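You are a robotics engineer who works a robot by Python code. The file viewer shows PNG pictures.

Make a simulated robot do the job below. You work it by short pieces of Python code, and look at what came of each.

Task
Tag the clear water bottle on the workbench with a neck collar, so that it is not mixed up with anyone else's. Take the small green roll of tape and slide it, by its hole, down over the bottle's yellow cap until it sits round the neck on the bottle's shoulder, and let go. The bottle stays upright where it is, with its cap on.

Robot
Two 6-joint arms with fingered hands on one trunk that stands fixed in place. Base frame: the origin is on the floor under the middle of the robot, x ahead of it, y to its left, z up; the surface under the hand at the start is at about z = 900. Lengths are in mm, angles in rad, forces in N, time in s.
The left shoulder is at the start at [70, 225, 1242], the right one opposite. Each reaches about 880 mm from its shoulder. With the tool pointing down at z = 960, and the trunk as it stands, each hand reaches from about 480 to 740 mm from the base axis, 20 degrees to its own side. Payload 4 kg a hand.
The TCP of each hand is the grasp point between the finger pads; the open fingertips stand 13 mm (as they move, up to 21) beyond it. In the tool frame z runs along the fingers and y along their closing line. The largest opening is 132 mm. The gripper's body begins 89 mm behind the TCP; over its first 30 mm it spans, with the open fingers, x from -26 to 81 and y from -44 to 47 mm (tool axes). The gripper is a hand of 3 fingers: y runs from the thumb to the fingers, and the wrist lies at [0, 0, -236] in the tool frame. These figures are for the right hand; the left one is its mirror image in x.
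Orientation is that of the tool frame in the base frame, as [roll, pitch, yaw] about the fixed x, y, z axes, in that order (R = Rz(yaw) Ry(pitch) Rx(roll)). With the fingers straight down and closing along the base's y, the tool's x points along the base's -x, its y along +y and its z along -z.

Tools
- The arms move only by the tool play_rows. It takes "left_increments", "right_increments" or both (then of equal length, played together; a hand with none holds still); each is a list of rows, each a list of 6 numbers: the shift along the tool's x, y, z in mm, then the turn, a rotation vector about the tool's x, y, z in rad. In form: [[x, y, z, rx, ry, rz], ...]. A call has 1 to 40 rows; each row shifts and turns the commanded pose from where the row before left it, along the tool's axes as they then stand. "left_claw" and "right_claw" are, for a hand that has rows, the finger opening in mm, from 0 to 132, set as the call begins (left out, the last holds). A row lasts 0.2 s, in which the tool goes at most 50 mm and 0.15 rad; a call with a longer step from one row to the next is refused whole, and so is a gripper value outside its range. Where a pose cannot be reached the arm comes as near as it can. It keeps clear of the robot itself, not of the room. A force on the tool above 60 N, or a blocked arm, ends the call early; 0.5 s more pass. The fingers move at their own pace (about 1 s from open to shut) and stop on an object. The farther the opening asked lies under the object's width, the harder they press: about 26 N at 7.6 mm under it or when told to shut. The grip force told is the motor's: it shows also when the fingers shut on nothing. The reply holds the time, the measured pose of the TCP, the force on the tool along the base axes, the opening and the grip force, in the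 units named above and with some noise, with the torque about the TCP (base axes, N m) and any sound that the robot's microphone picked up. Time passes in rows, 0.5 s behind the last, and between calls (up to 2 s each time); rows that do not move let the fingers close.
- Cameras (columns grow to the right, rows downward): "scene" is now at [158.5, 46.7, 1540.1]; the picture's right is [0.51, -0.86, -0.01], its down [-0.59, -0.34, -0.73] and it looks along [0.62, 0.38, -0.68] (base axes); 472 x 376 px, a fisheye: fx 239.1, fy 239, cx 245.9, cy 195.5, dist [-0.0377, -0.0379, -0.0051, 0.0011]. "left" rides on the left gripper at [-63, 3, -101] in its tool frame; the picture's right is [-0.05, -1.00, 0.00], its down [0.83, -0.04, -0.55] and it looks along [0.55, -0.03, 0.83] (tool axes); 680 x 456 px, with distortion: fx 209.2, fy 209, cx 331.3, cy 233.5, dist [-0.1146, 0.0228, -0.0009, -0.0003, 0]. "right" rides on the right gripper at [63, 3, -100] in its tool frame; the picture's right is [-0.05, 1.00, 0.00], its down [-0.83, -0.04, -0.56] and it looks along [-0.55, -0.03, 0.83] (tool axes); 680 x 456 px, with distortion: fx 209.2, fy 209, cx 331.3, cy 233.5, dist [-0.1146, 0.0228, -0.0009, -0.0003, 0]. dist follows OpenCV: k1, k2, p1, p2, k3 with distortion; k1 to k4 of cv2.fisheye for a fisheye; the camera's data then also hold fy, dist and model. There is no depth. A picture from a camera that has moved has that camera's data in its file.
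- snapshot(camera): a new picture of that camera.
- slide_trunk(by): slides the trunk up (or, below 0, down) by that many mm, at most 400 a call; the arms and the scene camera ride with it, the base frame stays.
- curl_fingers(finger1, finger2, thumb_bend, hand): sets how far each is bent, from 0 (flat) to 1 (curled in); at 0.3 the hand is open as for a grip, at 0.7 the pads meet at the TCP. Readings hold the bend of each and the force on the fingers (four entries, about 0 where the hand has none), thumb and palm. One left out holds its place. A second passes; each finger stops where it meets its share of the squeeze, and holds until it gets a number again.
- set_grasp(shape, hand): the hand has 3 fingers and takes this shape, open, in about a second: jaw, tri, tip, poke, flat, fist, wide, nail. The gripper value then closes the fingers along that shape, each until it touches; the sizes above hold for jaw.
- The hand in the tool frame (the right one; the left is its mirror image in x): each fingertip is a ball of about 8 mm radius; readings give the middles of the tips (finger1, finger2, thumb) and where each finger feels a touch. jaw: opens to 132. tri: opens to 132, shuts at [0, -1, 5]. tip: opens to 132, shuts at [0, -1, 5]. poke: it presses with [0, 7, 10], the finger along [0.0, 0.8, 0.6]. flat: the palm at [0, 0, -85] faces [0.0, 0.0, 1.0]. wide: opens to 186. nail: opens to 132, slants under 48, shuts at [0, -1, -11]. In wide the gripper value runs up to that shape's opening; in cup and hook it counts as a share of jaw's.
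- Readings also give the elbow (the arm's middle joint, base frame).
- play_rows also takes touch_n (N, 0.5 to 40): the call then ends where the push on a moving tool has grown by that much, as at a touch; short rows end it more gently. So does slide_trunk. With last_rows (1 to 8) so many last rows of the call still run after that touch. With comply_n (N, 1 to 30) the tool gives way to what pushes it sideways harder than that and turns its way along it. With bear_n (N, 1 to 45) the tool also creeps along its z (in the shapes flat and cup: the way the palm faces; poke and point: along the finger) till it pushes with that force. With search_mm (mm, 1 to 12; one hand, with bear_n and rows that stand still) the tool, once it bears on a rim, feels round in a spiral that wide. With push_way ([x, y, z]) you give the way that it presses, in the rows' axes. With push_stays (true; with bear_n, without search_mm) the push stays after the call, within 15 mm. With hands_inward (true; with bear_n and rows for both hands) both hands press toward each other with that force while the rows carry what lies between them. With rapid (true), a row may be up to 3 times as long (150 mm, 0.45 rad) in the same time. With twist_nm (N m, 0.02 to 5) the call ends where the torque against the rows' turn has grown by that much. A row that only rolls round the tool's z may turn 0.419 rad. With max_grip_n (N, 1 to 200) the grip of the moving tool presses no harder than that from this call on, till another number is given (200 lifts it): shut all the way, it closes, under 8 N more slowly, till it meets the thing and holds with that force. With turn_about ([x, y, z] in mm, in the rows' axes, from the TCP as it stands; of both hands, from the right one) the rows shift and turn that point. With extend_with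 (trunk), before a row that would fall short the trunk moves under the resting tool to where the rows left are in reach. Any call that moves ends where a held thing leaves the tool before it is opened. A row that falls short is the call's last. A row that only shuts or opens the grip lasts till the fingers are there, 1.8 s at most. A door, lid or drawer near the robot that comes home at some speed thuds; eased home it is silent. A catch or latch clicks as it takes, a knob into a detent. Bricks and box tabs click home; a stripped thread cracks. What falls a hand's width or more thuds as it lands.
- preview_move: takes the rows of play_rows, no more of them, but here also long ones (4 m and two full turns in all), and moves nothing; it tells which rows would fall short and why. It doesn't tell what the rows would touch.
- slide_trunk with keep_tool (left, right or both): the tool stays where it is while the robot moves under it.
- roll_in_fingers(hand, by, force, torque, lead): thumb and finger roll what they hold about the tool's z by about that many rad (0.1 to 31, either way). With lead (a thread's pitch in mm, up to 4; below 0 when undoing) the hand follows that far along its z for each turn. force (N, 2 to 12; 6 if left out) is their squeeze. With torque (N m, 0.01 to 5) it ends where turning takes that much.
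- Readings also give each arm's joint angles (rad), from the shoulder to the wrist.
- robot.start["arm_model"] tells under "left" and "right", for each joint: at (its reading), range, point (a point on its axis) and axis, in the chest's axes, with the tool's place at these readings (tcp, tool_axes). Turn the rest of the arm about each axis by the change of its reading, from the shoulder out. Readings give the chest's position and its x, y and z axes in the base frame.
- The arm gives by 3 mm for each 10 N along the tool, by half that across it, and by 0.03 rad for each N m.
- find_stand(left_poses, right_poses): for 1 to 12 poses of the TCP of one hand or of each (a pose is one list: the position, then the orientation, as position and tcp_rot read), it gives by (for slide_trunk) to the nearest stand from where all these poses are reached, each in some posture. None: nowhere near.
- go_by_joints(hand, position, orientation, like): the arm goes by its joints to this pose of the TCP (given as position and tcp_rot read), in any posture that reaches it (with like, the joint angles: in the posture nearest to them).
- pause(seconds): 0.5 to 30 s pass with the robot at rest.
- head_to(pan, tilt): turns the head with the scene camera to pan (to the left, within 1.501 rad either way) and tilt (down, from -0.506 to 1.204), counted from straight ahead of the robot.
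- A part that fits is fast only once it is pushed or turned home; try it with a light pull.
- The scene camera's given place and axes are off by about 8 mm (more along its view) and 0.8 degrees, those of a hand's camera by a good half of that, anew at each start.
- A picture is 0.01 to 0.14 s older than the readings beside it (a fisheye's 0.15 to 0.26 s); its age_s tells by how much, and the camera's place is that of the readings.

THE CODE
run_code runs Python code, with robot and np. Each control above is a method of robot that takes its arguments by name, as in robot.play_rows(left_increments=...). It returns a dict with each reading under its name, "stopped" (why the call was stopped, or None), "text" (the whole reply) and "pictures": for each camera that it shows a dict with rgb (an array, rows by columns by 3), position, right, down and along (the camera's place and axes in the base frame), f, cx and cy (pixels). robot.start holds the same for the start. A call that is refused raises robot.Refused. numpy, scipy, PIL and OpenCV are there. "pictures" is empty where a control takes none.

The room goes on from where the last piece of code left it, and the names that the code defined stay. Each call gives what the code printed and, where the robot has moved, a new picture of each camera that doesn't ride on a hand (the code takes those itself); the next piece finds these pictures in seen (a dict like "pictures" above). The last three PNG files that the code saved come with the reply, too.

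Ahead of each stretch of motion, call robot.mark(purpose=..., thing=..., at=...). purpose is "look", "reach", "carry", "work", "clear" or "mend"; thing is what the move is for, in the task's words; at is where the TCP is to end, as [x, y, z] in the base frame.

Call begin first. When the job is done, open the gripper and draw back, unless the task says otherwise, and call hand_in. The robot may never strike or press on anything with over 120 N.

Request:
begin()

```text
The code runs in /workdir/runs/start0.
clock: 0.0
left_position: [548.0, 224.9, 1239.7]
left_tcp_rot: [3.14, -0.002, -3.141]
left_ft_force: [-0.3, -0.7, -0.7]
left_moment: [0.0, 0.01, 0.0]
left_grip_width: 131.7
left_finger_force: 0.0
left_shape: jaw
left_bend: [0.3, 0.3, 0.3]
left_finger forces: [0.1, 0.0, 0.0, 0.1, 0.0, 0.1]
left_fingertips: [[-12.3, 74.3, 5.1], [12.2, 74.3, 5.0], [-0.3, -74.8, 3.9]]
left_joint angles: [2.808, 0.0, 0.0, 1.491, 0.0, -1.3, 1.571]
left_elbow: [205.1, 224.0, 1537.1]
right_position: [547.9, -225.7, 1240.0]
right_tcp_rot: [3.141, -0.002, 3.141]
right_ft_force: [-0.6, 0.0, 0.7]
right_moment: [0.01, 0.0, -0.01]
right_grip_width: 131.9
right_finger_force: 0.0
right_shape: jaw
right_bend: [0.3, 0.3, 0.3]
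right_finger forces: [0.0, 0.0, 0.1, 0.0, 0.0, 0.1]
right_fingertips: [[11.7, 74.3, 4.9], [-11.8, 73.7, 5.3], [-0.3, -74.8, 3.8]]
right_joint angles: [2.808, 0.0, 0.0, 1.487, 0.0, -1.304, -1.571]
right_elbow: [204.0, -225.7, 1538.1]
trunk travel left (down, up): [-775.0, 65.0]
chest position: [24.3, 1.2, 1240.7]
chest axes: [[0.9998, 0.0, -0.0191], [0.0, 1.0, 0.0], [0.0191, 0.0, 0.9998]]
head pan, tilt: [0.538, 0.737]
at 0 s; pictures: scene
```

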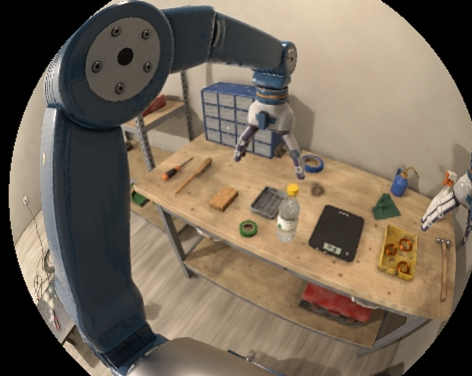

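```python
import numpy as np, cv2
from PIL import Image
print(robot.start.keys())
pics={}
for c in ['scene','left','right']:
    r=robot.snapshot(camera=c)
    p=r['pictures'][c]; pics[c]=p
    print(c,{k:v for k,v in p.items() if k!='rgb'})
    im=Image.fromarray(p['rgb'])
    s=3 if c=='scene' else 2
    im.resize((im.width*s,im.height*s),Image.LANCZOS).save(f'{c}0.png')
print(robot.start['arm_model'])
```

```text
dict_keys(['stopped', 'text', 'clock', 'left_position', 'left_tcp_rot', 'left_ft_force', 'left_moment', 'left_grip_width', 'left_finger_force', 'left_shape', 'left_bend', 'left_finger forces', 'left_fingertips', 'left_joint angles', 'left_elbow', 'right_position', 'right_tcp_rot', 'right_ft_force', 'right_moment', 'right_grip_width', 'right_finger_force', 'right_shape', 'right_bend', 'right_finger forces', 'right_fingertips', 'right_joint angles', 'right_elbow', 'trunk travel left (down, up)', 'chest position', 'chest axes', 'head pan, tilt', 'pictures', 'arm_model'])
scene {'position': array([ 158.5,   46.7, 1540.1]), 'right': array([ 0.5122, -0.8588, -0.0098]), 'down': array([-0.5906, -0.3439, -0.73  ]), 'along': array([ 0.6236,  0.3797, -0.6833]), 'f': 239.1, 'cx': 245.9, 'cy': 195.5, 'fy': 239.0, 'dist': array([-0.0377, -0.0379, -0.0051,  0.0011]), 'model': 'fisheye', 'age_s': 0.203}
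left {'position': array([ 610.6,  228.9, 1339.4]), 'right': array([ 0.0524, -0.9987, -0.0017]), 'down': array([-0.8297, -0.0445,  0.5565]), 'along': array([-0.5558, -0.0278, -0.8309]), 'f': 209.2, 'cx': 331.3, 'cy': 233.5, 'fy': 209.0, 'dist': array([-0.1146,  0.0228, -0.0009, -0.0003,  0.    ]), 'model': 'radial', 'age_s': 0.035}
right {'position': array([ 484.5, -222. , 1342.4]), 'right': array([5.370e-02, 9.986e-01, 1.000e-04]), 'down': array([ 0.8317, -0.0448,  0.5535]), 'along': array([ 0.5527, -0.0297, -0.8329]), 'f': 209.2, 'cx': 331.3, 'cy': 233.5, 'fy': 209.0, 'dist': array([-0.1146,  0.0228, -0.0009, -0.0003,  0.    ]), 'model': 'radial', 'age_s': 0.039}
{'left': {'at': [2.80823, 0.0, 0.0, 1.48964, 0.0, -1.30062, 1.5708], 'range': [[-1.15192, 2.96706], [-0.40143, 2.56563], [0.0, 0.0], [0.03491, 2.51327], [-2.86234, 2.86234], [-2.00713, 2.00713], [-3.00197, 3.00197]], 'point': [[46.2, 155.0, 1.3], [46.2, 225.0, 1.3], [76.1, 225.0, 93.4], [174.5, 225.0, 298.8], [280.2, 225.0, 304.5], [490.3, 225.0, 254.7], [492.3, 225.0, 199.7]], 'axis': [[0.0, -1.0, 0.0], [-0.951, 0.0, 0.3092], [0.0, 0.0, 0.0], [0.0, 1.0, 0.0], [-0.9729, 0.0, 0.2311], [0.0, -1.0, 0.0], [-0.0369, 0.0, 0.9993]], 'slides': [False, False, False, False, False, False, False], 'tcp': [499.0, 225.0, 18.5], 'tool_axes': [[-0.9993, 0.0, -0.0369], [0.0, 1.0, 0.0], [0.0369, 0.0, -0.9993]]}, 'right': {'at': [2.80858, 0.0, 0.0, 1.48737, 0.0, -1.30359, -1.5708], 'range': [[-1.15192, 2.96706], [-0.40143, 2.56563], [0.0, 0.0], [0.03491, 2.51327], [-2.86234, 2.86234], [-2.00713, 2.00713], [-3.00197, 3.00197]], 'point': [[46.2, -155.0, 1.3], [46.2, -225.0, 1.3], [76.1, -225.0, 93.4], [174.3, -225.0, 298.9], [280.1, -225.0, 304.9], [490.2, -225.0, 255.6], [492.3, -225.0, 200.6]], 'axis': [[0.0, -1.0, 0.0], [0.9512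, 0.0, -0.3087], [0.0, 0.0, 0.0], [0.0, 1.0, 0.0], [0.9736, 0.0, -0.2284], [0.0, -1.0, 0.0], [0.0368, 0.0, -0.9993]], 'slides': [False, False, False, False, False, False, False], 'tcp': [498.9, -225.0, 19.4], 'tool_axes': [[-0.9993, 0.0, -0.0368], [0.0, 1.0, 0.0], [0.0368, 0.0, -0.9993]]}}
at 0 s; pictures: scene0.png, left0.png, right0.png
```

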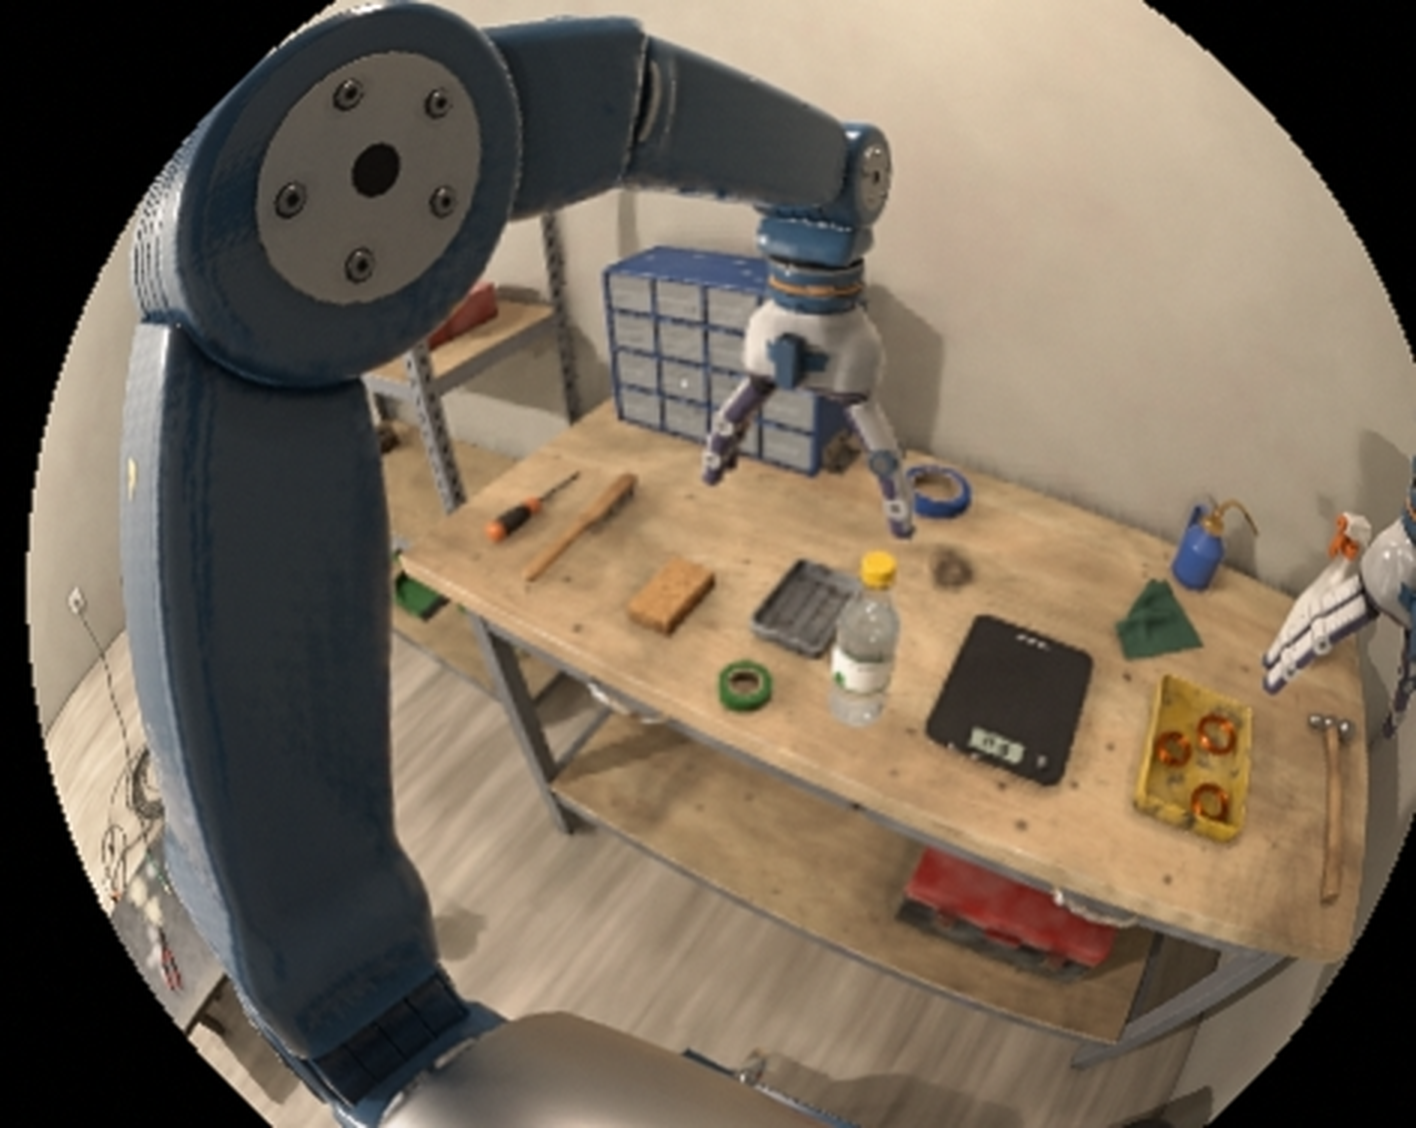

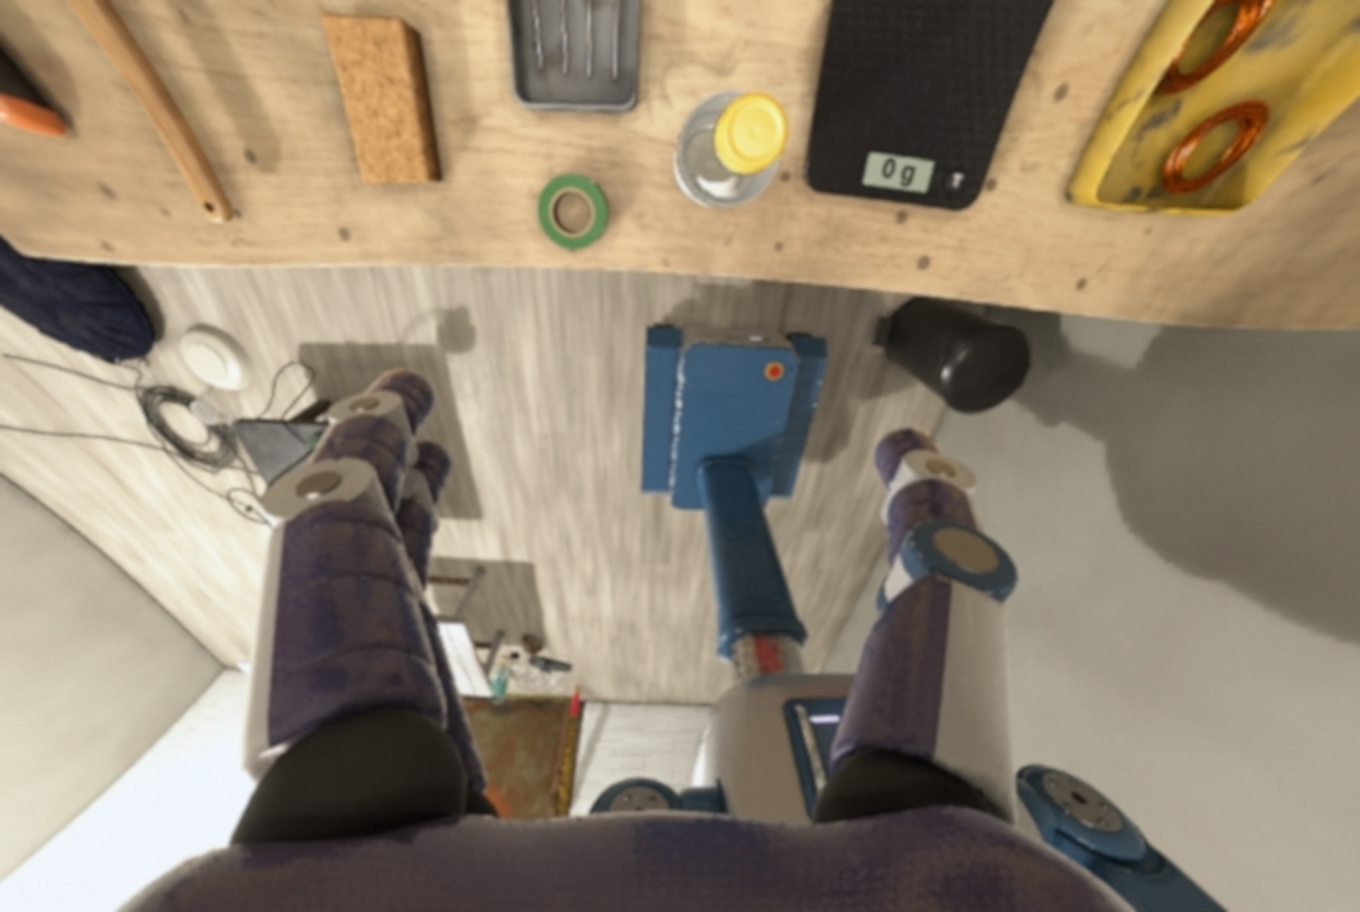

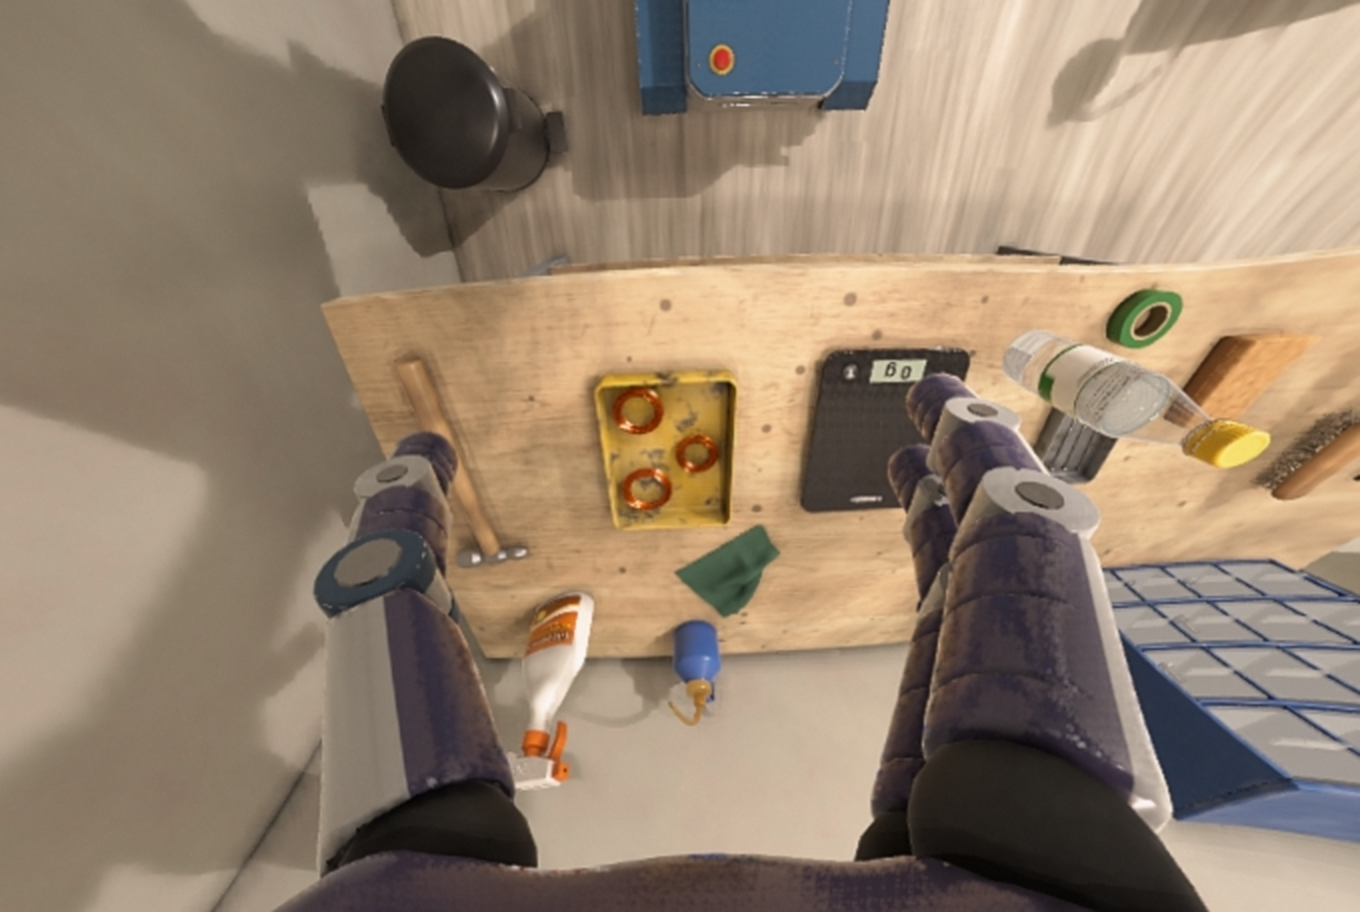

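```python
def ray(p,u,v):
    K=np.array([[p['f'],0,p['cx']],[0,p['fy'],p['cy']],[0,0,1.]])
    pt=np.array([[[u,v]]],float)
    if p['model']=='fisheye':
        n=cv2.fisheye.undistortPoints(pt,K,np.array(p['dist'],float))[0,0]
    else:
        n=cv2.undistortPointsIter(pt,K,np.array(p['dist'],float),None,None,(3,100,1e-9))[0,0]
    d=n[0]*p['right']+n[1]*p['down']+p['along']
    return np.array(p['position'],float),d/np.linalg.norm(d)
def proj(p,X):
    X=np.atleast_2d(np.array(X,float))-p['position']
    c=np.stack([X@p['right'],X@p['down'],X@p['along']],1)
    K=np.array([[p['f'],0,p['cx']],[0,p['fy'],p['cy']],[0,0,1.]])
    if p['model']=='fisheye':
        o,_=cv2.fisheye.projectPoints(c[None],np.zeros(3),np.zeros(3),K,np.array(p['dist'],float))
    else:
        o,_=cv2.projectPoints(c,np.zeros(3),np.zeros(3),K,np.array(p['dist'],float))
    return o.reshape(-1,2)
def onz(p,u,v,z):
    o,d=ray(p,u,v); return o+d*(z-o[2])/d[2]
def tri(rs):
    A=np.zeros((3,3));b=np.zeros(3)
    for o,d in rs:
        M=np.eye(3)-np.outer(d,d);A+=M;b+=M@o
    X=np.linalg.solve(A,b)
    return X,[float(np.linalg.norm(np.cross(X-o,d))) for o,d in rs]
def crop(p,box,s,name,pts=None):
    im=Image.fromarray(p['rgb']).crop(box)
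    im=im.resize((im.width*s,im.height*s),Image.BICUBIC)
    a=np.array(im)
    if pts is not None:
        for u,v in pts:
            cv2.circle(a,(int(round((u-box[0]+.5)*s-.5)),int(round((v-box[1]+.5)*s-.5))),1,(255,0,0),-1)
    Image.fromarray(a).save(name)
crop(pics['scene'],(225,170,325,255),10,'a.png')
crop(pics['left'],(255,30,415,140),7,'b.png')
crop(pics['right'],(490,130,650,250),7,'c.png')
```

```text
at 0 s; pictures: a.png, b.png, c.png
```

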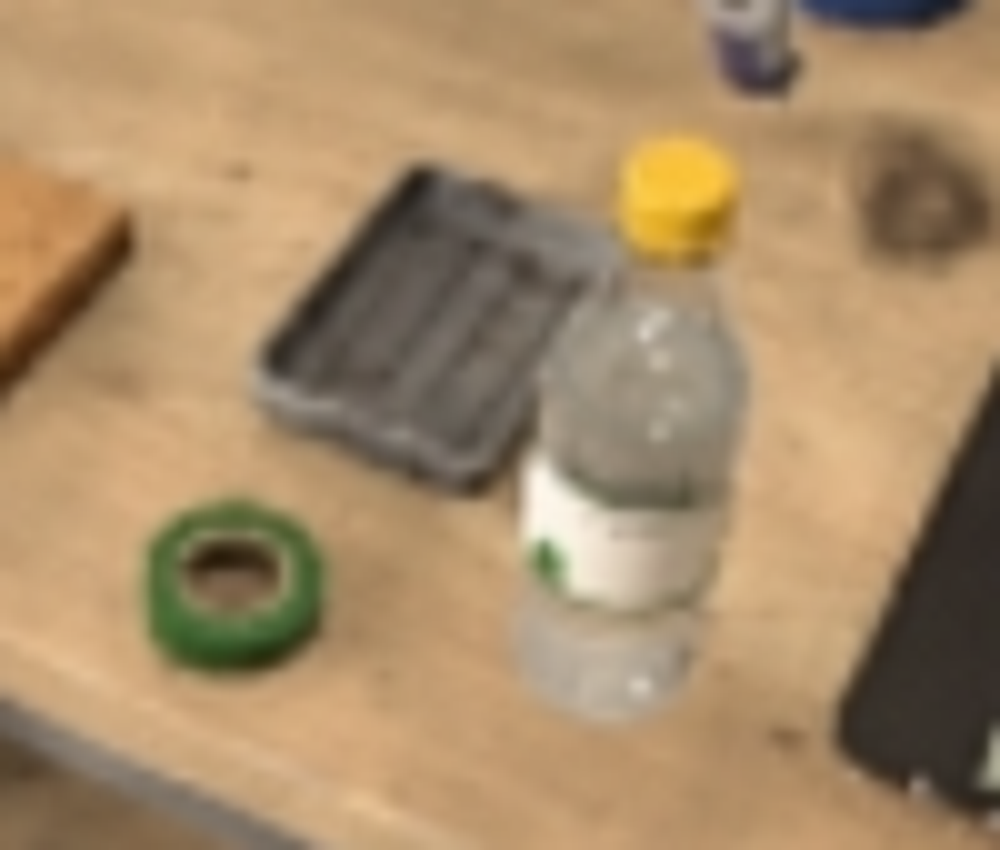

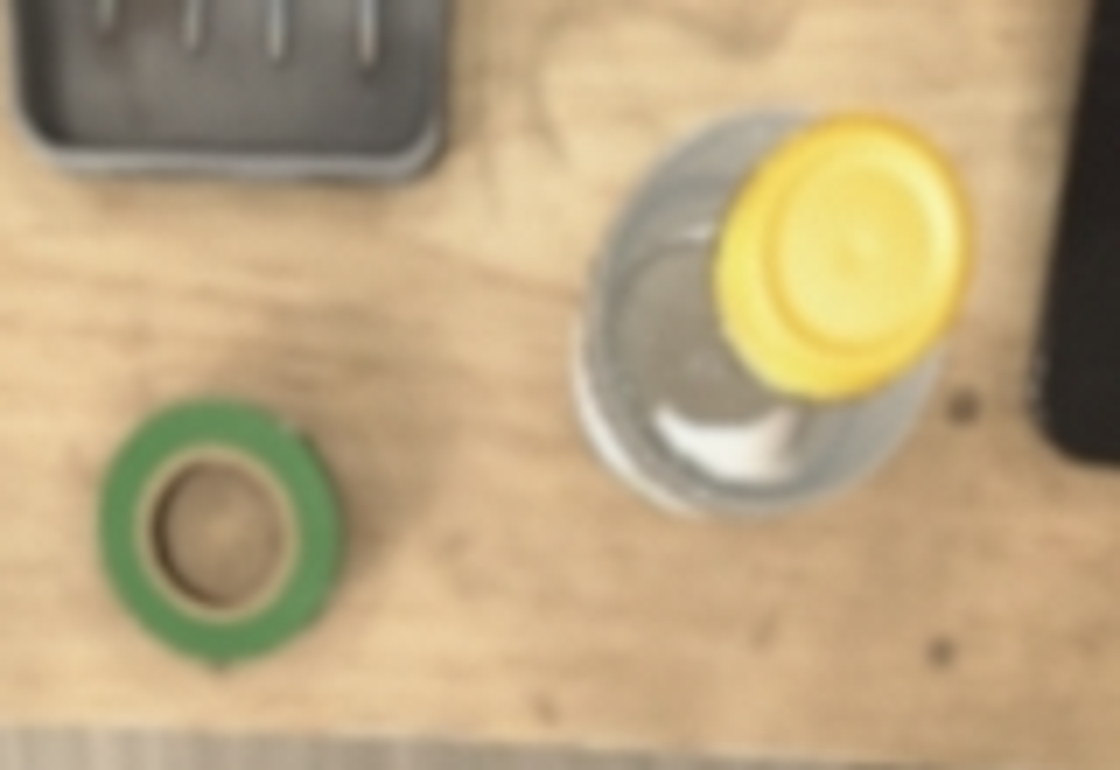

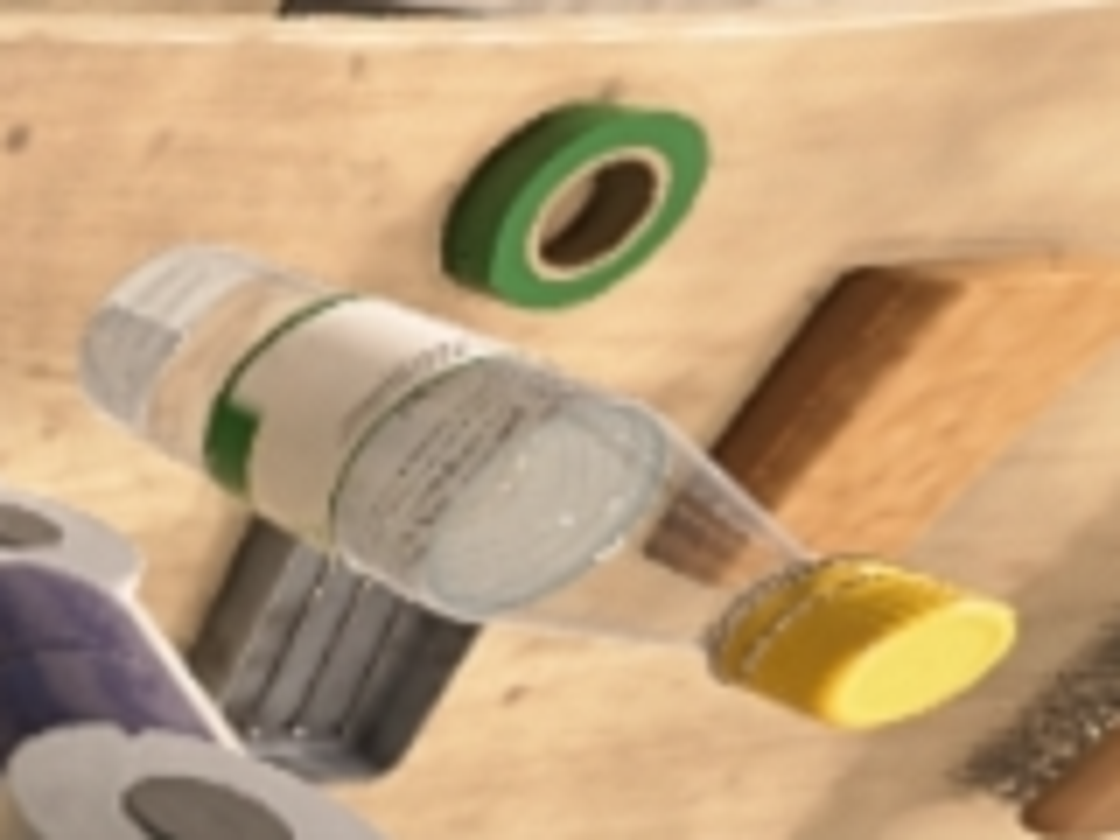

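```python
def uv(box,s,x,y): return box[0]+(x+.5)/s-.5, box[1]+(y+.5)/s-.5
bs,bl,br=(225,170),(255,30),(490,130)
S,L,Rr=pics['scene'],pics['left'],pics['right']
cap=[ray(S,*uv(bs,10,680,180)),ray(L,*uv(bl,7,866,240)),ray(Rr,*uv(br,7,920,662))]
print('cap',tri(cap),tri(cap[1:]),tri(cap[:2]))
roll=[ray(S,*uv(bs,10,233,568)),ray(L,*uv(bl,7,219,531)),ray(Rr,*uv(br,7,598,212))]
print('roll',tri(roll),tri(roll[1:]),tri(roll[:2]))
for nm,a,b in [('knot1',(L,uv(bl,7,940,653)),(Rr,uv(br,7,16,137))),('knot2',(L,uv(bl,7,543,708)),(Rr,uv(br,7,357,68)))]:
    print(nm,tri([ray(a[0],*a[1]),ray(b[0],*b[1])]))
zt=tri(roll[1:])[0][2]
for nm,pts in [('outer',[(100,525),(340,535),(215,398),(222,662)]),('hole',[(153,530),(287,535),(215,459),(222,607)])]:
    P=np.array([onz(L,*uv(bl,7,*q),zt) for q in pts]); print(nm,P.round(1),np.linalg.norm(P[0]-P[1]),np.linalg.norm(P[2]-P[3]))
zc=tri(cap[1:])[0][2]
P=np.array([onz(L,*uv(bl,7,*q),zc) for q in [(765,250),(970,235),(868,115),(860,358)]]); print('cap',P.round(1),np.linalg.norm(P[0]-P[1]),np.linalg.norm(P[2]-P[3]))
```

```text
cap (array([ 640.14041162,  190.08532646, 1116.88218157]), [3.0350582694202526, 1.9478836295321833, 2.2821319457338016]) (array([ 640.78389187,  190.4856987 , 1119.29517589]), [0.9901168171551088, 0.9901168171548967]) (array([ 642.44841318,  189.5895746 , 1111.47558521]), [0.8479281049329813, 0.8479281049330458])
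roll (array([598.06857824, 308.83640369, 921.47551491]), [1.6034618196502677, 0.5191083844876102, 1.195140267694999]) (array([598.42840803, 308.96861865, 922.78099342]), [0.05005950566288596, 0.05005950566310984]) (array([598.52268176, 309.20633772, 918.61601583]), [0.5630208904883207, 0.5630208904883494])
knot1 (array([579.00827473, 117.22150383, 901.19121032]), [0.5948626884425253, 0.5948626884423328])
knot2 (array([557.73137578, 224.93895896, 902.36678079]), [0.7899919357018024, 0.789991935701761])
outer [[599.2 339.1 922.8]
 [598.5 278.4 922.8]
 [628.2 308.8 922.8]
 [567.3 309.5 922.8]] 60.70806375262533 60.915619957080025
hole [[598.3 325.7 922.8]
 [598.1 291.8 922.8]
 [614.8 309.3 922.8]
 [580.7 308.9 922.8]] 33.90963101496496 34.141719250948526
cap [[ 639.7  202.6 1119.3]
 [ 643.4  177.3 1119.3]
 [ 654.7  191.8 1119.3]
 [ 628.8  189.1 1119.3]] 25.487868810312143 26.058713839586
at 0 s; pictures: none, as the robot has not moved
```

```python
from scipy.spatial.transform import Rotation as Rot
def avg(cam,n=6):
    ps=[robot.snapshot(camera=cam)['pictures'][cam] for _ in range(n)]
    p=dict(ps[-1]); p['rgb']=np.mean([q['rgb'].astype(float) for q in ps],0).round().astype(np.uint8)
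    for k in ['position','right','down','along']: p[k]=np.mean([q[k] for q in ps],0)
    return p
L0=avg('left');R0=avg('right');S0=avg('scene')
def circ(c,r,n=90):
    t=np.linspace(0,2*np.pi,n,endpoint=False)
    return np.stack([c[0]+r*np.cos(t),c[1]+r*np.sin(t),np.full(n,c[2])],1)
bx,by=640.8,190.5
prof=[(1119,13),(1117,14.5),(1101,14.5),(1095,15.5),(1050,32),(902,32)]
pts=np.vstack([circ((bx,by,z),r) for z,r in prof]+[circ((598.4,309,922),30.4),circ((598.4,309,922),17),circ((598.4,309,902),30.4)])
crop(R0,(490,130,650,250),8,'c.png',proj(R0,pts))
crop(L0,(255,30,415,140),8,'b.png',proj(L0,pts))
crop(S0,(225,170,325,255),10,'a.png',proj(S0,pts))
st=robot.start
Rl=Rot.from_euler('xyz',st['left_tcp_rot']).as_matrix()
way=[np.array(st['left_position']),np.array([598.4,309,990]),np.array([598.4,309,924]),np.array([598.4,309,1100]),np.array([641,190,1160]),np.array([641,190,1095]),np.array([641,190,1220])]
rows=[list(Rl.T@(b-a))+[0,0,0] for a,b in zip(way[:-1],way[1:])]
print(robot.preview_move(left_increments=rows)['text'])
```

```text
every row is in reach
left fingertips at the last pose, as now bent (base frame): [[650.0, 264.0, 1216.0], [626.0, 264.0, 1216.0], [638.0, 115.0, 1217.0]]
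at 0 s; pictures: scene, c.png, b.png, a.png
```

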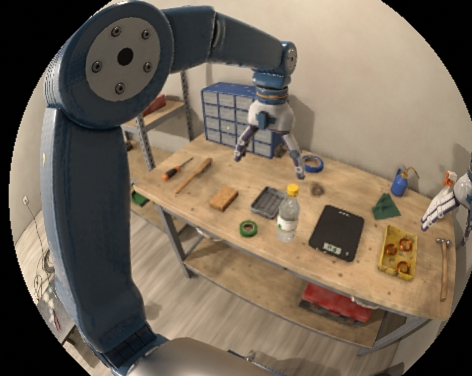

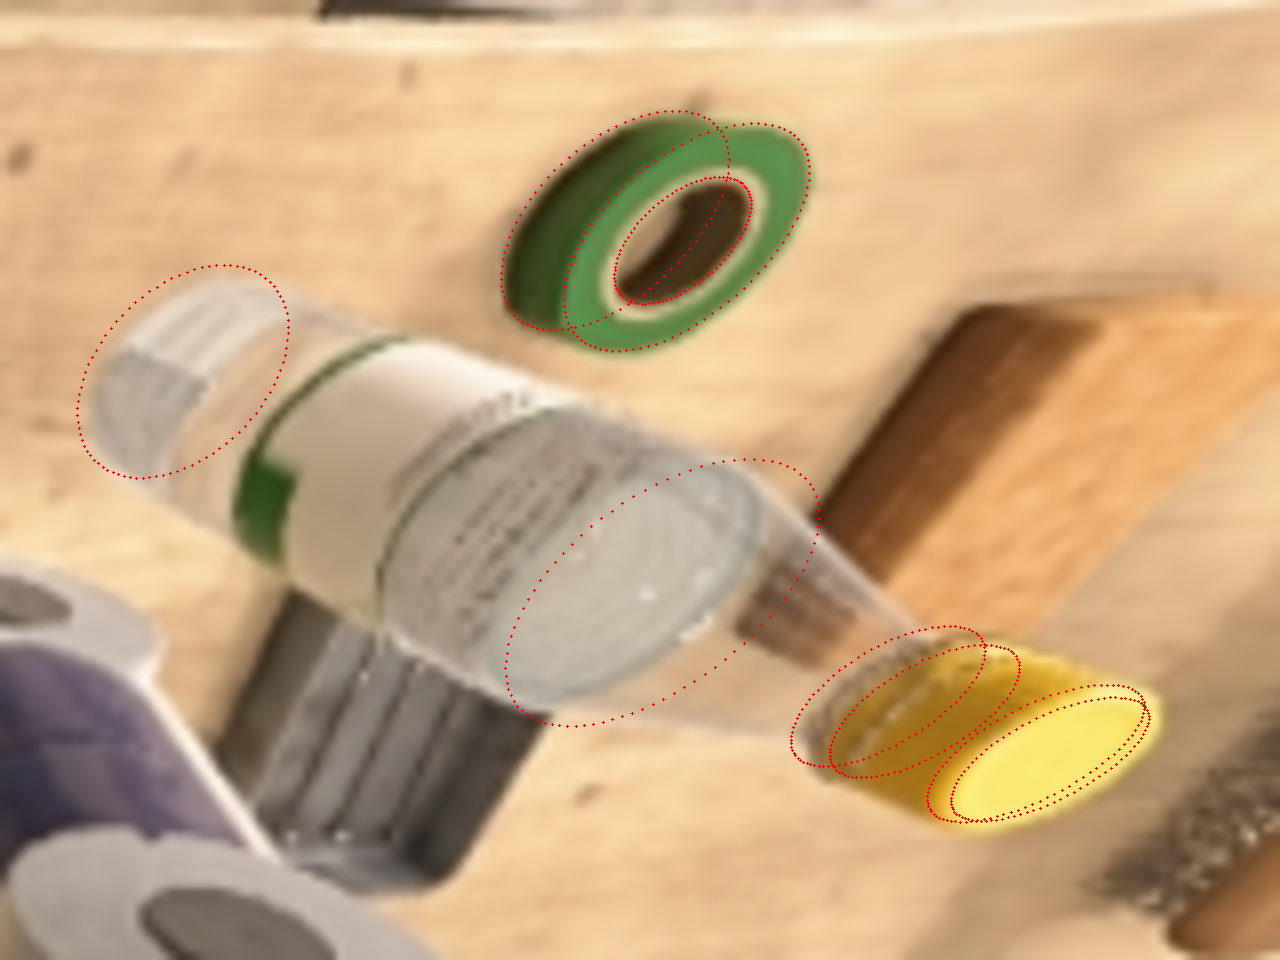

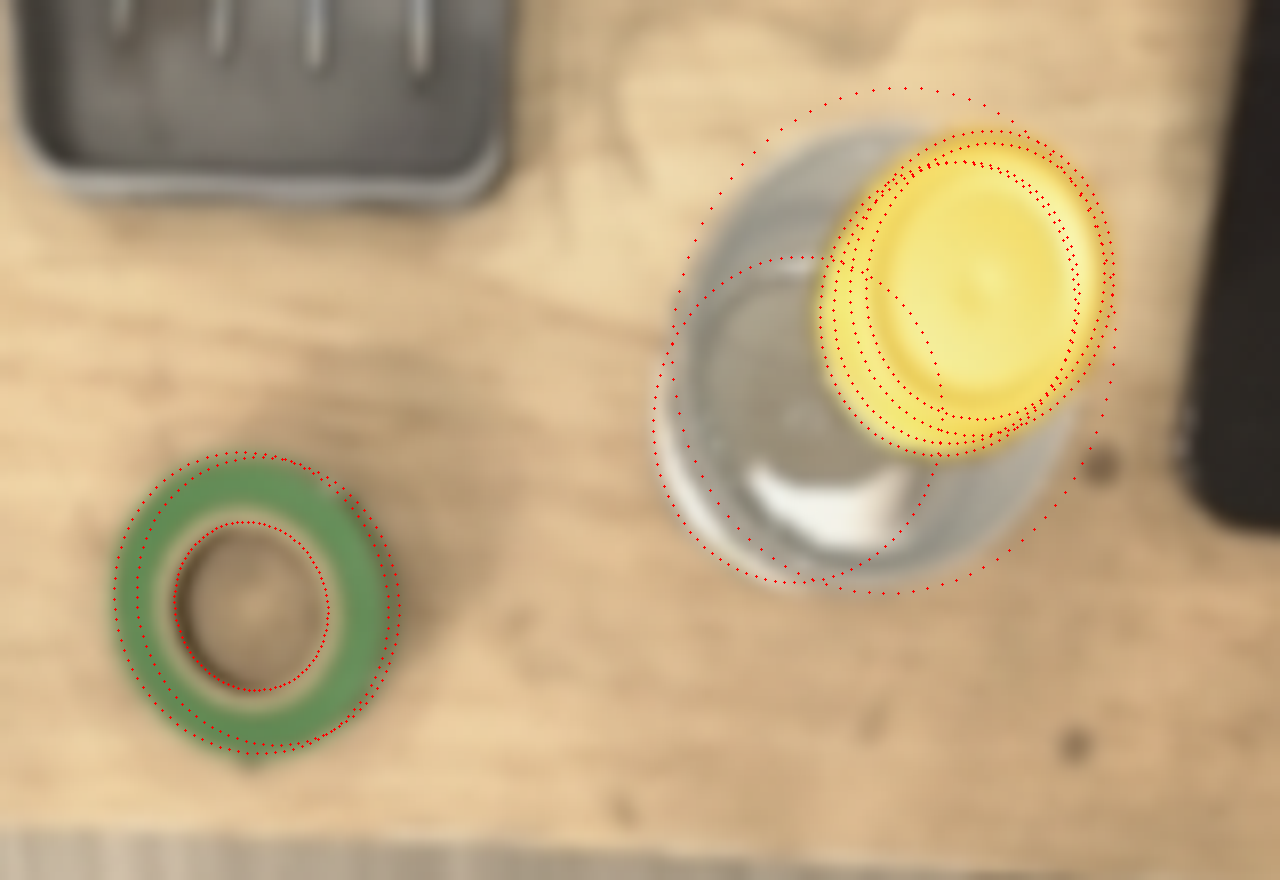

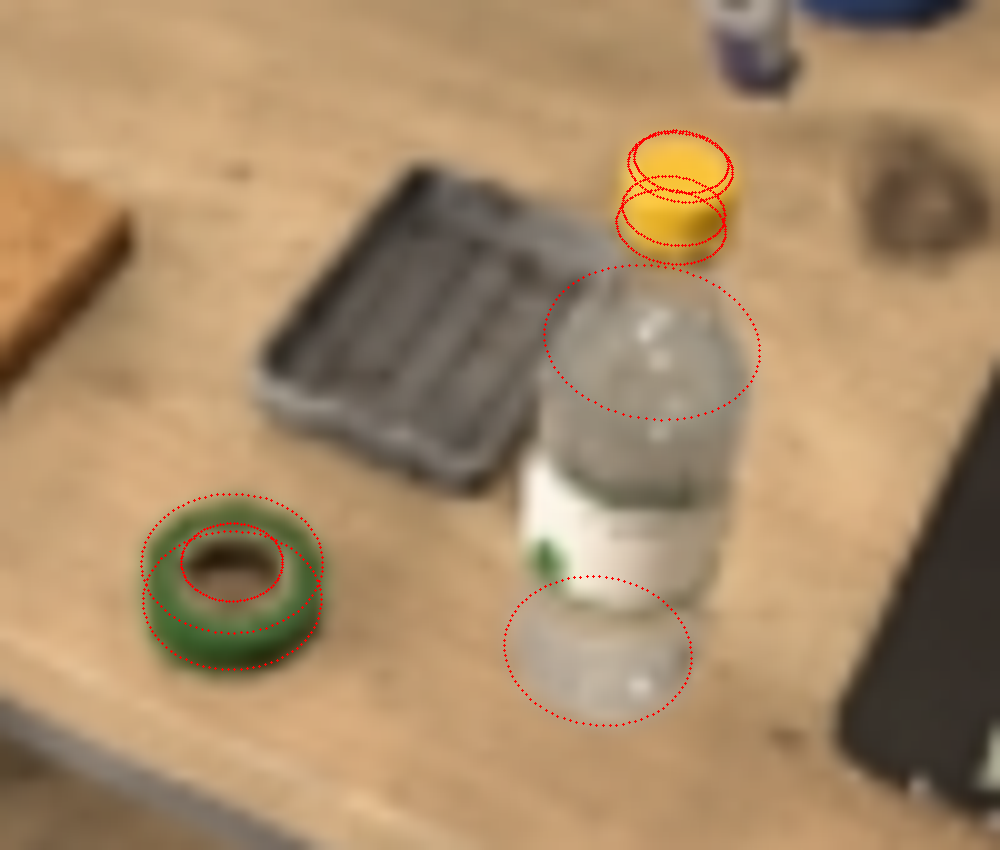

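```python
Rdown=np.diag([-1.,1,-1])
cmd={'p':np.array(st['left_position'],float),'R':Rl.copy()}
def mkrows(pts,Rt=None):
    # pts: successive base positions; rotation spread over the rows
    p=cmd['p'].copy();R=cmd['R'].copy();rows=[];n=len(pts)
    rv=np.zeros(3) if Rt is None else Rot.from_matrix(R.T@Rt).as_rotvec()/n
    for q in pts:
        rows.append([float(x) for x in list(R.T@(q-p))+list(rv)]);p=np.array(q,float);R=R@Rot.from_rotvec(rv).as_matrix()
    return rows,p,R
def line(b,n,a=None):
    a=cmd['p'] if a is None else np.array(a,float);t=np.arange(1,n+1)/n;s=t*t*(3-2*t)
    return [a+(np.array(b,float)-a)*k for k in s]
def play(pts,Rt=None,**kw):
    rows,p,R=mkrows(pts,Rt)
    r=robot.play_rows(left_increments=rows,**kw)
    cmd['p']=p;cmd['R']=R
    show(r);return r
def show(r):
    for k in ['stopped','clock','left_position','left_tcp_rot','left_ft_force','left_moment','left_grip_width','left_finger_force','left_finger forces','left_fingertips','chest position']: print(k,r.get(k))
robot.mark(purpose='reach',thing='small green roll of tape',at=[598.4,309,924])
r=play(line([598.4,309,975],11),Rdown,left_claw=84)
print(r['text'])
L1=avg('left')
crop(L1,(0,0,680,456),2,'a.png',proj(L1,pts))
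```

```text
stopped None
clock 3.4
left_position [596.6, 308.9, 977.1]
left_tcp_rot [-3.141, -0.002, 3.14]
left_ft_force [0.5, 0.1, -0.1]
left_moment [0.04, -0.04, -0.02]
left_grip_width 82.5
left_finger_force 0.1
left_finger forces [0.1, 0.1, 0.1, 0.0, 0.0, 0.0]
left_fingertips [[-12.0, 49.7, 4.9], [11.8, 49.5, 4.8], [0.0, -51.6, 3.6]]
chest position [23.7, -0.8, 1241.6]
clock: 3.4
left_position: [596.6, 308.9, 977.1]
left_tcp_rot: [-3.141, -0.002, 3.14]
left_ft_force: [0.5, 0.1, -0.1]
left_moment: [0.04, -0.04, -0.02]
left_grip_width: 82.5
left_finger_force: 0.1
left_shape: jaw
left_bend: [0.45, 0.45, 0.46]
left_finger forces: [0.1, 0.1, 0.1, 0.0, 0.0, 0.0]
left_fingertips: [[-12.0, 49.7, 4.9], [11.8, 49.5, 4.8], [0.0, -51.6, 3.6]]
left_joint angles: [2.285, 0.225, 0.0, 1.487, -0.202, -0.778, 1.539]
left_elbow: [327.2, 299.4, 1424.9]
right_position: [548.3, -225.4, 1240.1]
right_tcp_rot: [3.141, -0.004, 3.141]
right_ft_force: [-0.2, 0.3, -0.7]
right_moment: [0.02, 0.0, 0.0]
right_grip_width: 131.9
right_finger_force: 0.1
right_shape: jaw
right_bend: [0.3, 0.3, 0.3]
right_finger forces: [0.0, 0.1, 0.1, 0.0, 0.1, 0.1]
right_fingertips: [[11.7, 74.3, 4.9], [-11.8, 73.7, 5.3], [-0.3, -74.8, 3.8]]
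right_joint angles: [2.806, 0.0, 0.0, 1.489, 0.0, -1.302, -1.571]
right_elbow: [204.0, -225.7, 1538.1]
left joints allow a turn about the tool's z of: [4.538, -1.396]
trunk travel left (down, up): [-775.0, 65.0]
chest position: [23.7, -0.8, 1241.6]
chest axes: [[0.9998, 0.0, -0.0191], [0.0, 1.0, 0.0], [0.0191, 0.0, 0.9998]]
head pan, tilt: [0.538, 0.737]
Traceback (most recent call last):
  File "code5", line 25, in <module>
    crop(L1,(0,0,680,456),2,'a.png',proj(L1,pts))
    ~~~~^^^^^^^^^^^^^^^^^^^^^^^^^^^^^^^^^^^^^^^^^
  File "code2", line 34, in crop
    cv2.circle(a,(int(round((u-box[0]+.5)*s-.5)),int(round((v-box[1]+.5)*s-.5))),1,(255,0,0),-1)
    ~~~~~~~~~~^^^^^^^^^^^^^^^^^^^^^^^^^^^^^^^^^^^^^^^^^^^^^^^^^^^^^^^^^^^^^^^^^^^^^^^^^^^^^^^^^^
cv2.error: OpenCV(4.12.0) :-1: error: (-5:Bad argument) in function 'circle'
> Overload resolution failed:
>  - Can't parse 'center'. Sequence item with index 0 has a wrong type
>  - Can't parse 'center'. Sequence item with index 0 has a wrong type
at 3 s; pictures: scene
```

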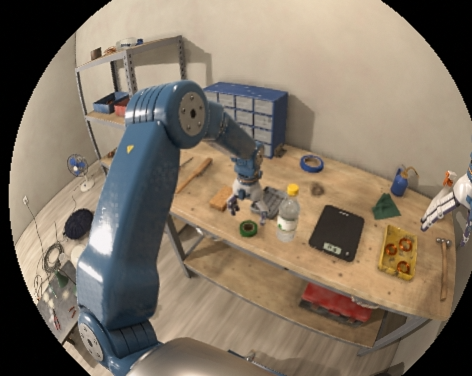

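```python
_crop=crop
def crop(p,box,s,name,pts=None):
    if pts is not None: pts=[q for q in pts if np.all(np.abs(q)<2000)]
    _crop(p,box,s,name,pts)
L1=avg('left'); print(L1['position'],L1['along'])
rp=np.vstack([circ((598.4,309,922),30.4),circ((598.4,309,922),17),circ((598.4,309,902),30.4),circ((598.4,309,902),17)])
crop(L1,(0,0,680,456),2,'a.png')
crop(L1,(270,110,390,240),8,'b.png',proj(L1,rp))
R1=avg('right'); crop(R1,(490,110,680,250),6,'c.png',proj(R1,rp))
```

```text
[ 659.7  311.9 1076.7] [-0.5553 -0.03   -0.8311]
at 3 s; pictures: a.png, b.png, c.png
```

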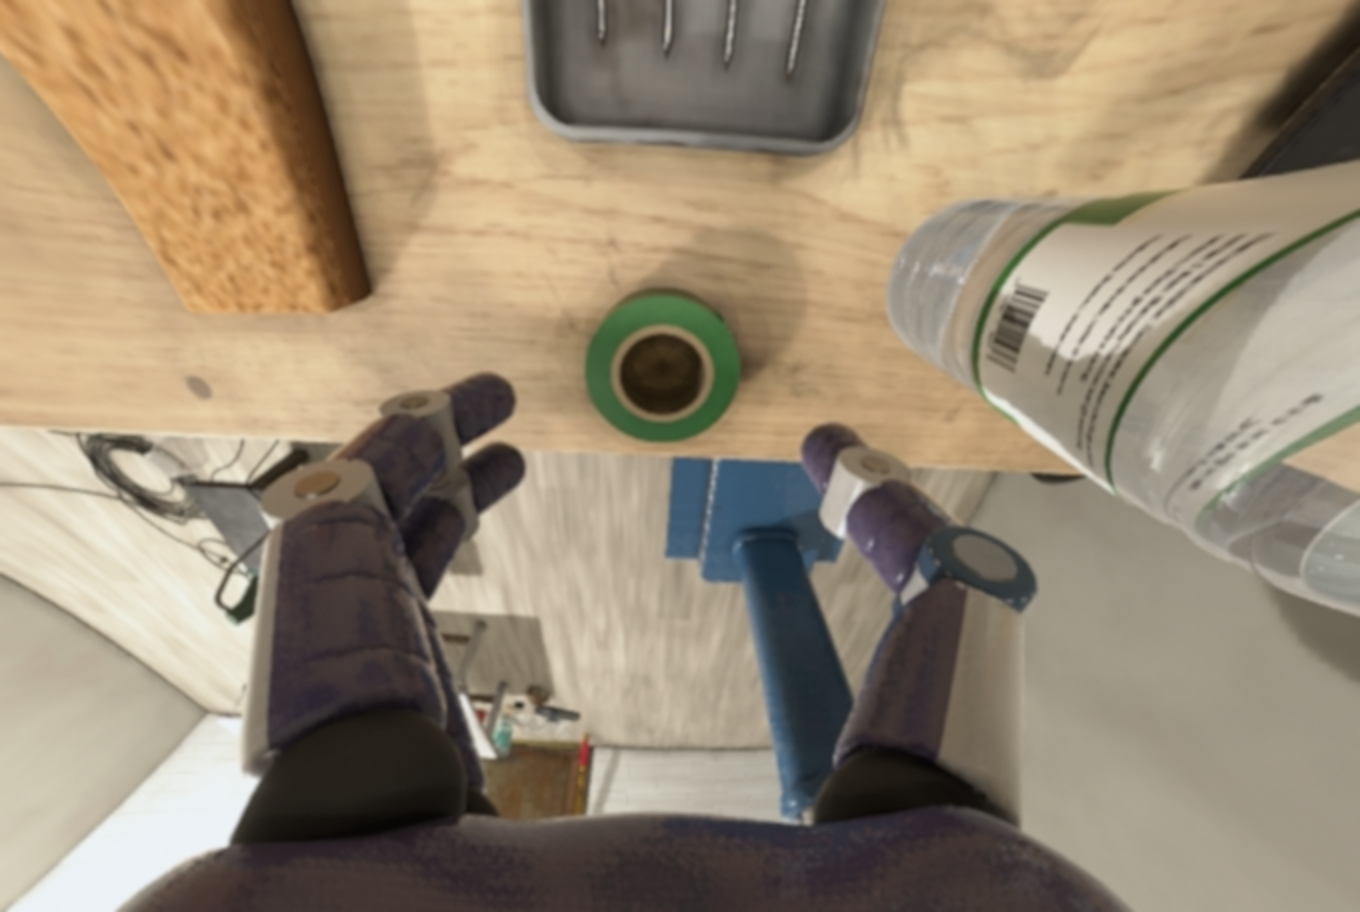

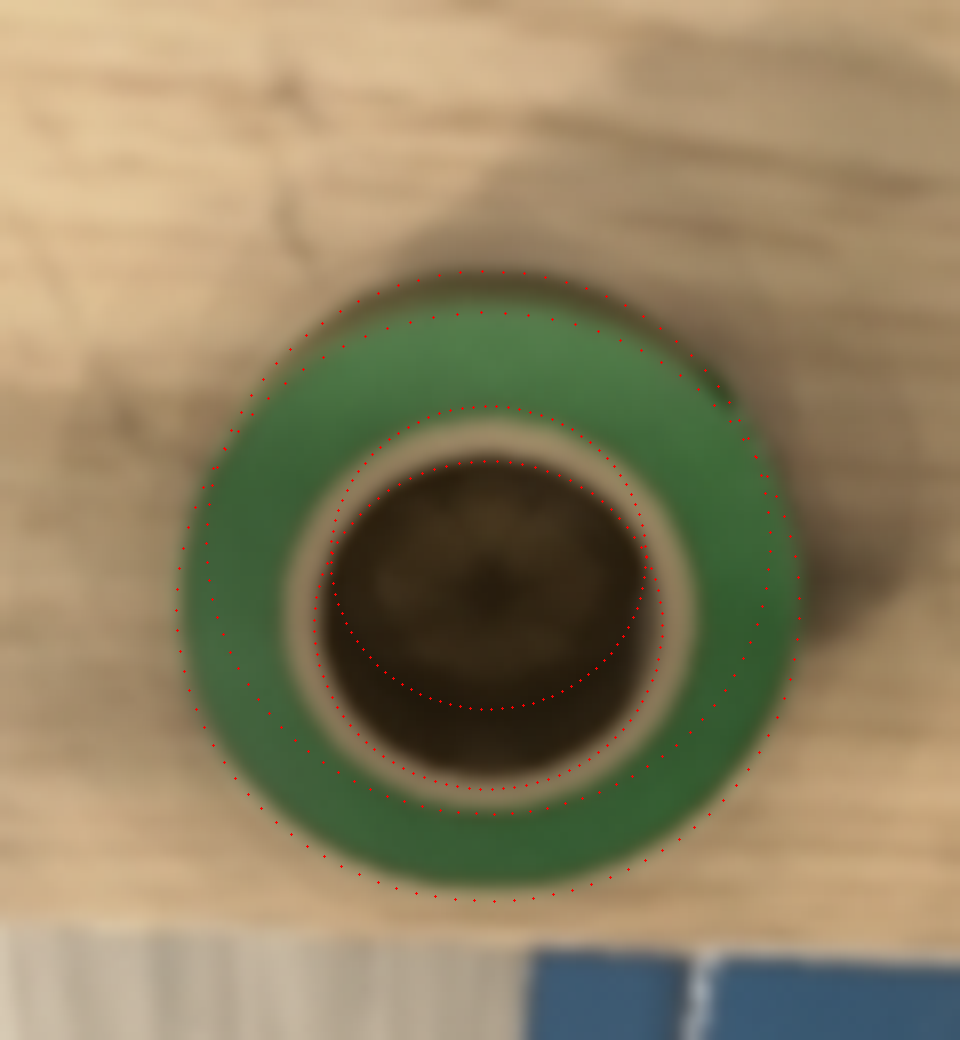

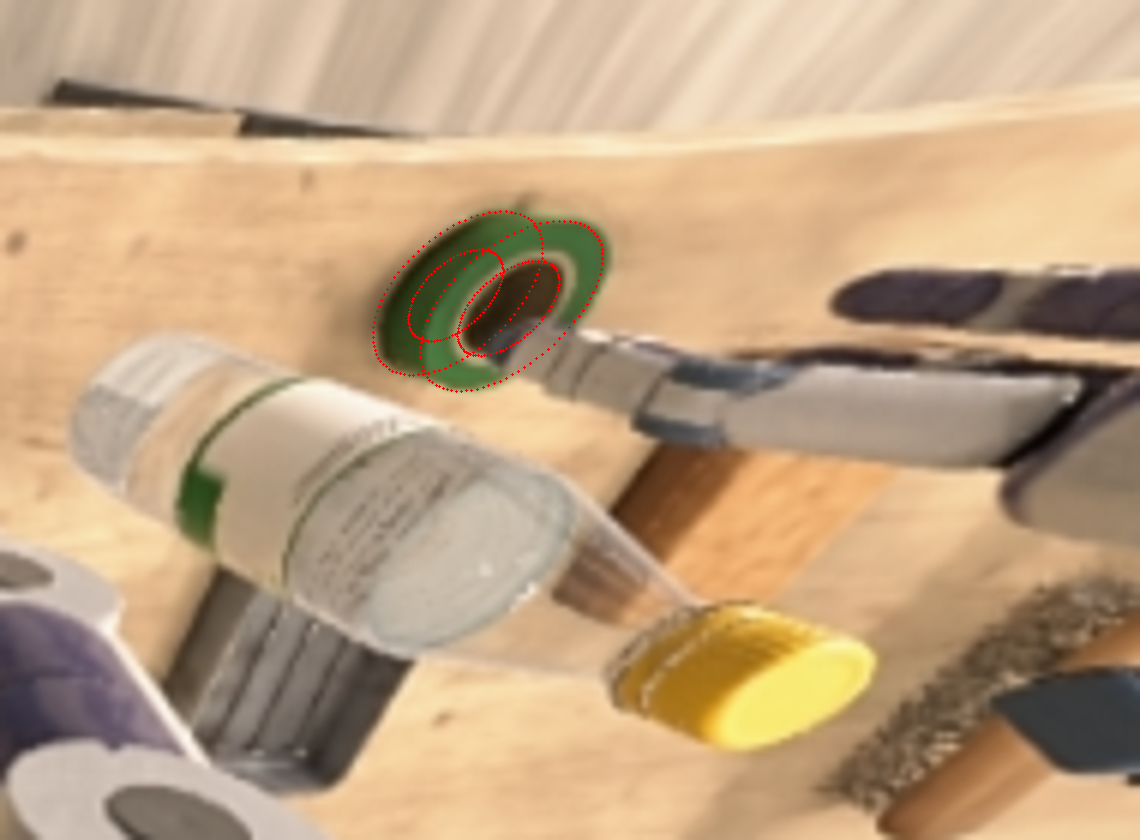

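```python
from scipy.ndimage import map_coordinates
from scipy.optimize import least_squares
def samp(img,uvs): return map_coordinates(img,[uvs[:,1],uvs[:,0]],order=3,mode='nearest')
def edges(p,feat,c,r,w,sign,angs=None):
    angs=np.radians(np.arange(0,360,6)) if angs is None else np.radians(angs)
    out=[]
    for a in angs:
        rr=np.linspace(r-w,r+w,61)
        X=np.stack([c[0]+rr*np.cos(a),c[1]+rr*np.sin(a),np.full(61,c[2])],1)
        q=proj(p,X);f=samp(feat,q);g=np.gradient(f)*sign
        k=np.argmax(g[2:-2])+2
        out.append(q[k])
    return np.array(out)
def green(p):
    a=p['rgb'].astype(float);return a[...,1]-a[...,0]
def lum(p): return p['rgb'].astype(float).mean(2)
def rays(p,E):
    return np.array([ray(p,*e)[1] for e in E])
def res(p,D,c,r):
    o=p['position'];X=o+D*((c[2]-o[2])/D[:,2])[:,None]
    return np.hypot(X[:,0]-c[0],X[:,1]-c[1])-r
c0=(598.8,309,921)
E0=edges(L0,green(L0),c0,20.5,4,1);E1=edges(L1,green(L1),c0,20.5,3,1)
O1=edges(L1,green(L1),c0,30,3,-1,np.arange(90,271,6));O0=edges(L0,green(L0),c0,30,4,-1,np.arange(0,181,6))
H1=edges(L1,lum(L1),c0,16.5,2.5,1)
D0,D1,DO1,DO0,DH1=rays(L0,E0),rays(L1,E1),rays(L1,O1),rays(L0,O0),rays(L1,H1)
f=lambda x:np.r_[res(L0,D0,x[:3],x[3])*.4,res(L1,D1,x[:3],x[3]),res(L1,DO1,x[:3],x[4]),res(L0,DO0,x[:3],x[4])*.4,res(L1,DH1,x[:3],x[5])]
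s=least_squares(f,[*c0,20.5,30,17],loss='soft_l1',f_scale=.3);print(s.x.round(2),np.std(s.fun))
r=robot.snapshot(camera='left')
Rm=Rot.from_euler('xyz',r['left_tcp_rot']).as_matrix() if 'left_tcp_rot' in r else Rdown
pos=np.array(r.get('left_position',[596.6,308.9,977.1]));print(pos)
tips=np.array([[-12.0, 49.7, 4.9], [11.8, 49.5, 4.8], [0.0, -51.6, 3.6]])@Rm.T+pos
def ball(p,c,r=8):
    d=c-p['position'];d/=np.linalg.norm(d);a=np.cross(d,[1,0,0]);a/=np.linalg.norm(a);b=np.cross(d,a);t=np.linspace(0,2*np.pi,40)
    return proj(p,c+r*(np.outer(np.cos(t),a)+np.outer(np.sin(t),b)))
crop(L1,(200,130,470,280),5,'a.png',np.vstack([ball(L1,t) for t in tips]+[E1,O1,H1]))
```

```text
[598.01 308.99 918.86  20.6   30.46  16.9 ] 0.30098263745283094
[596.6 308.9 977.1]
at 3 s; pictures: a.png
```

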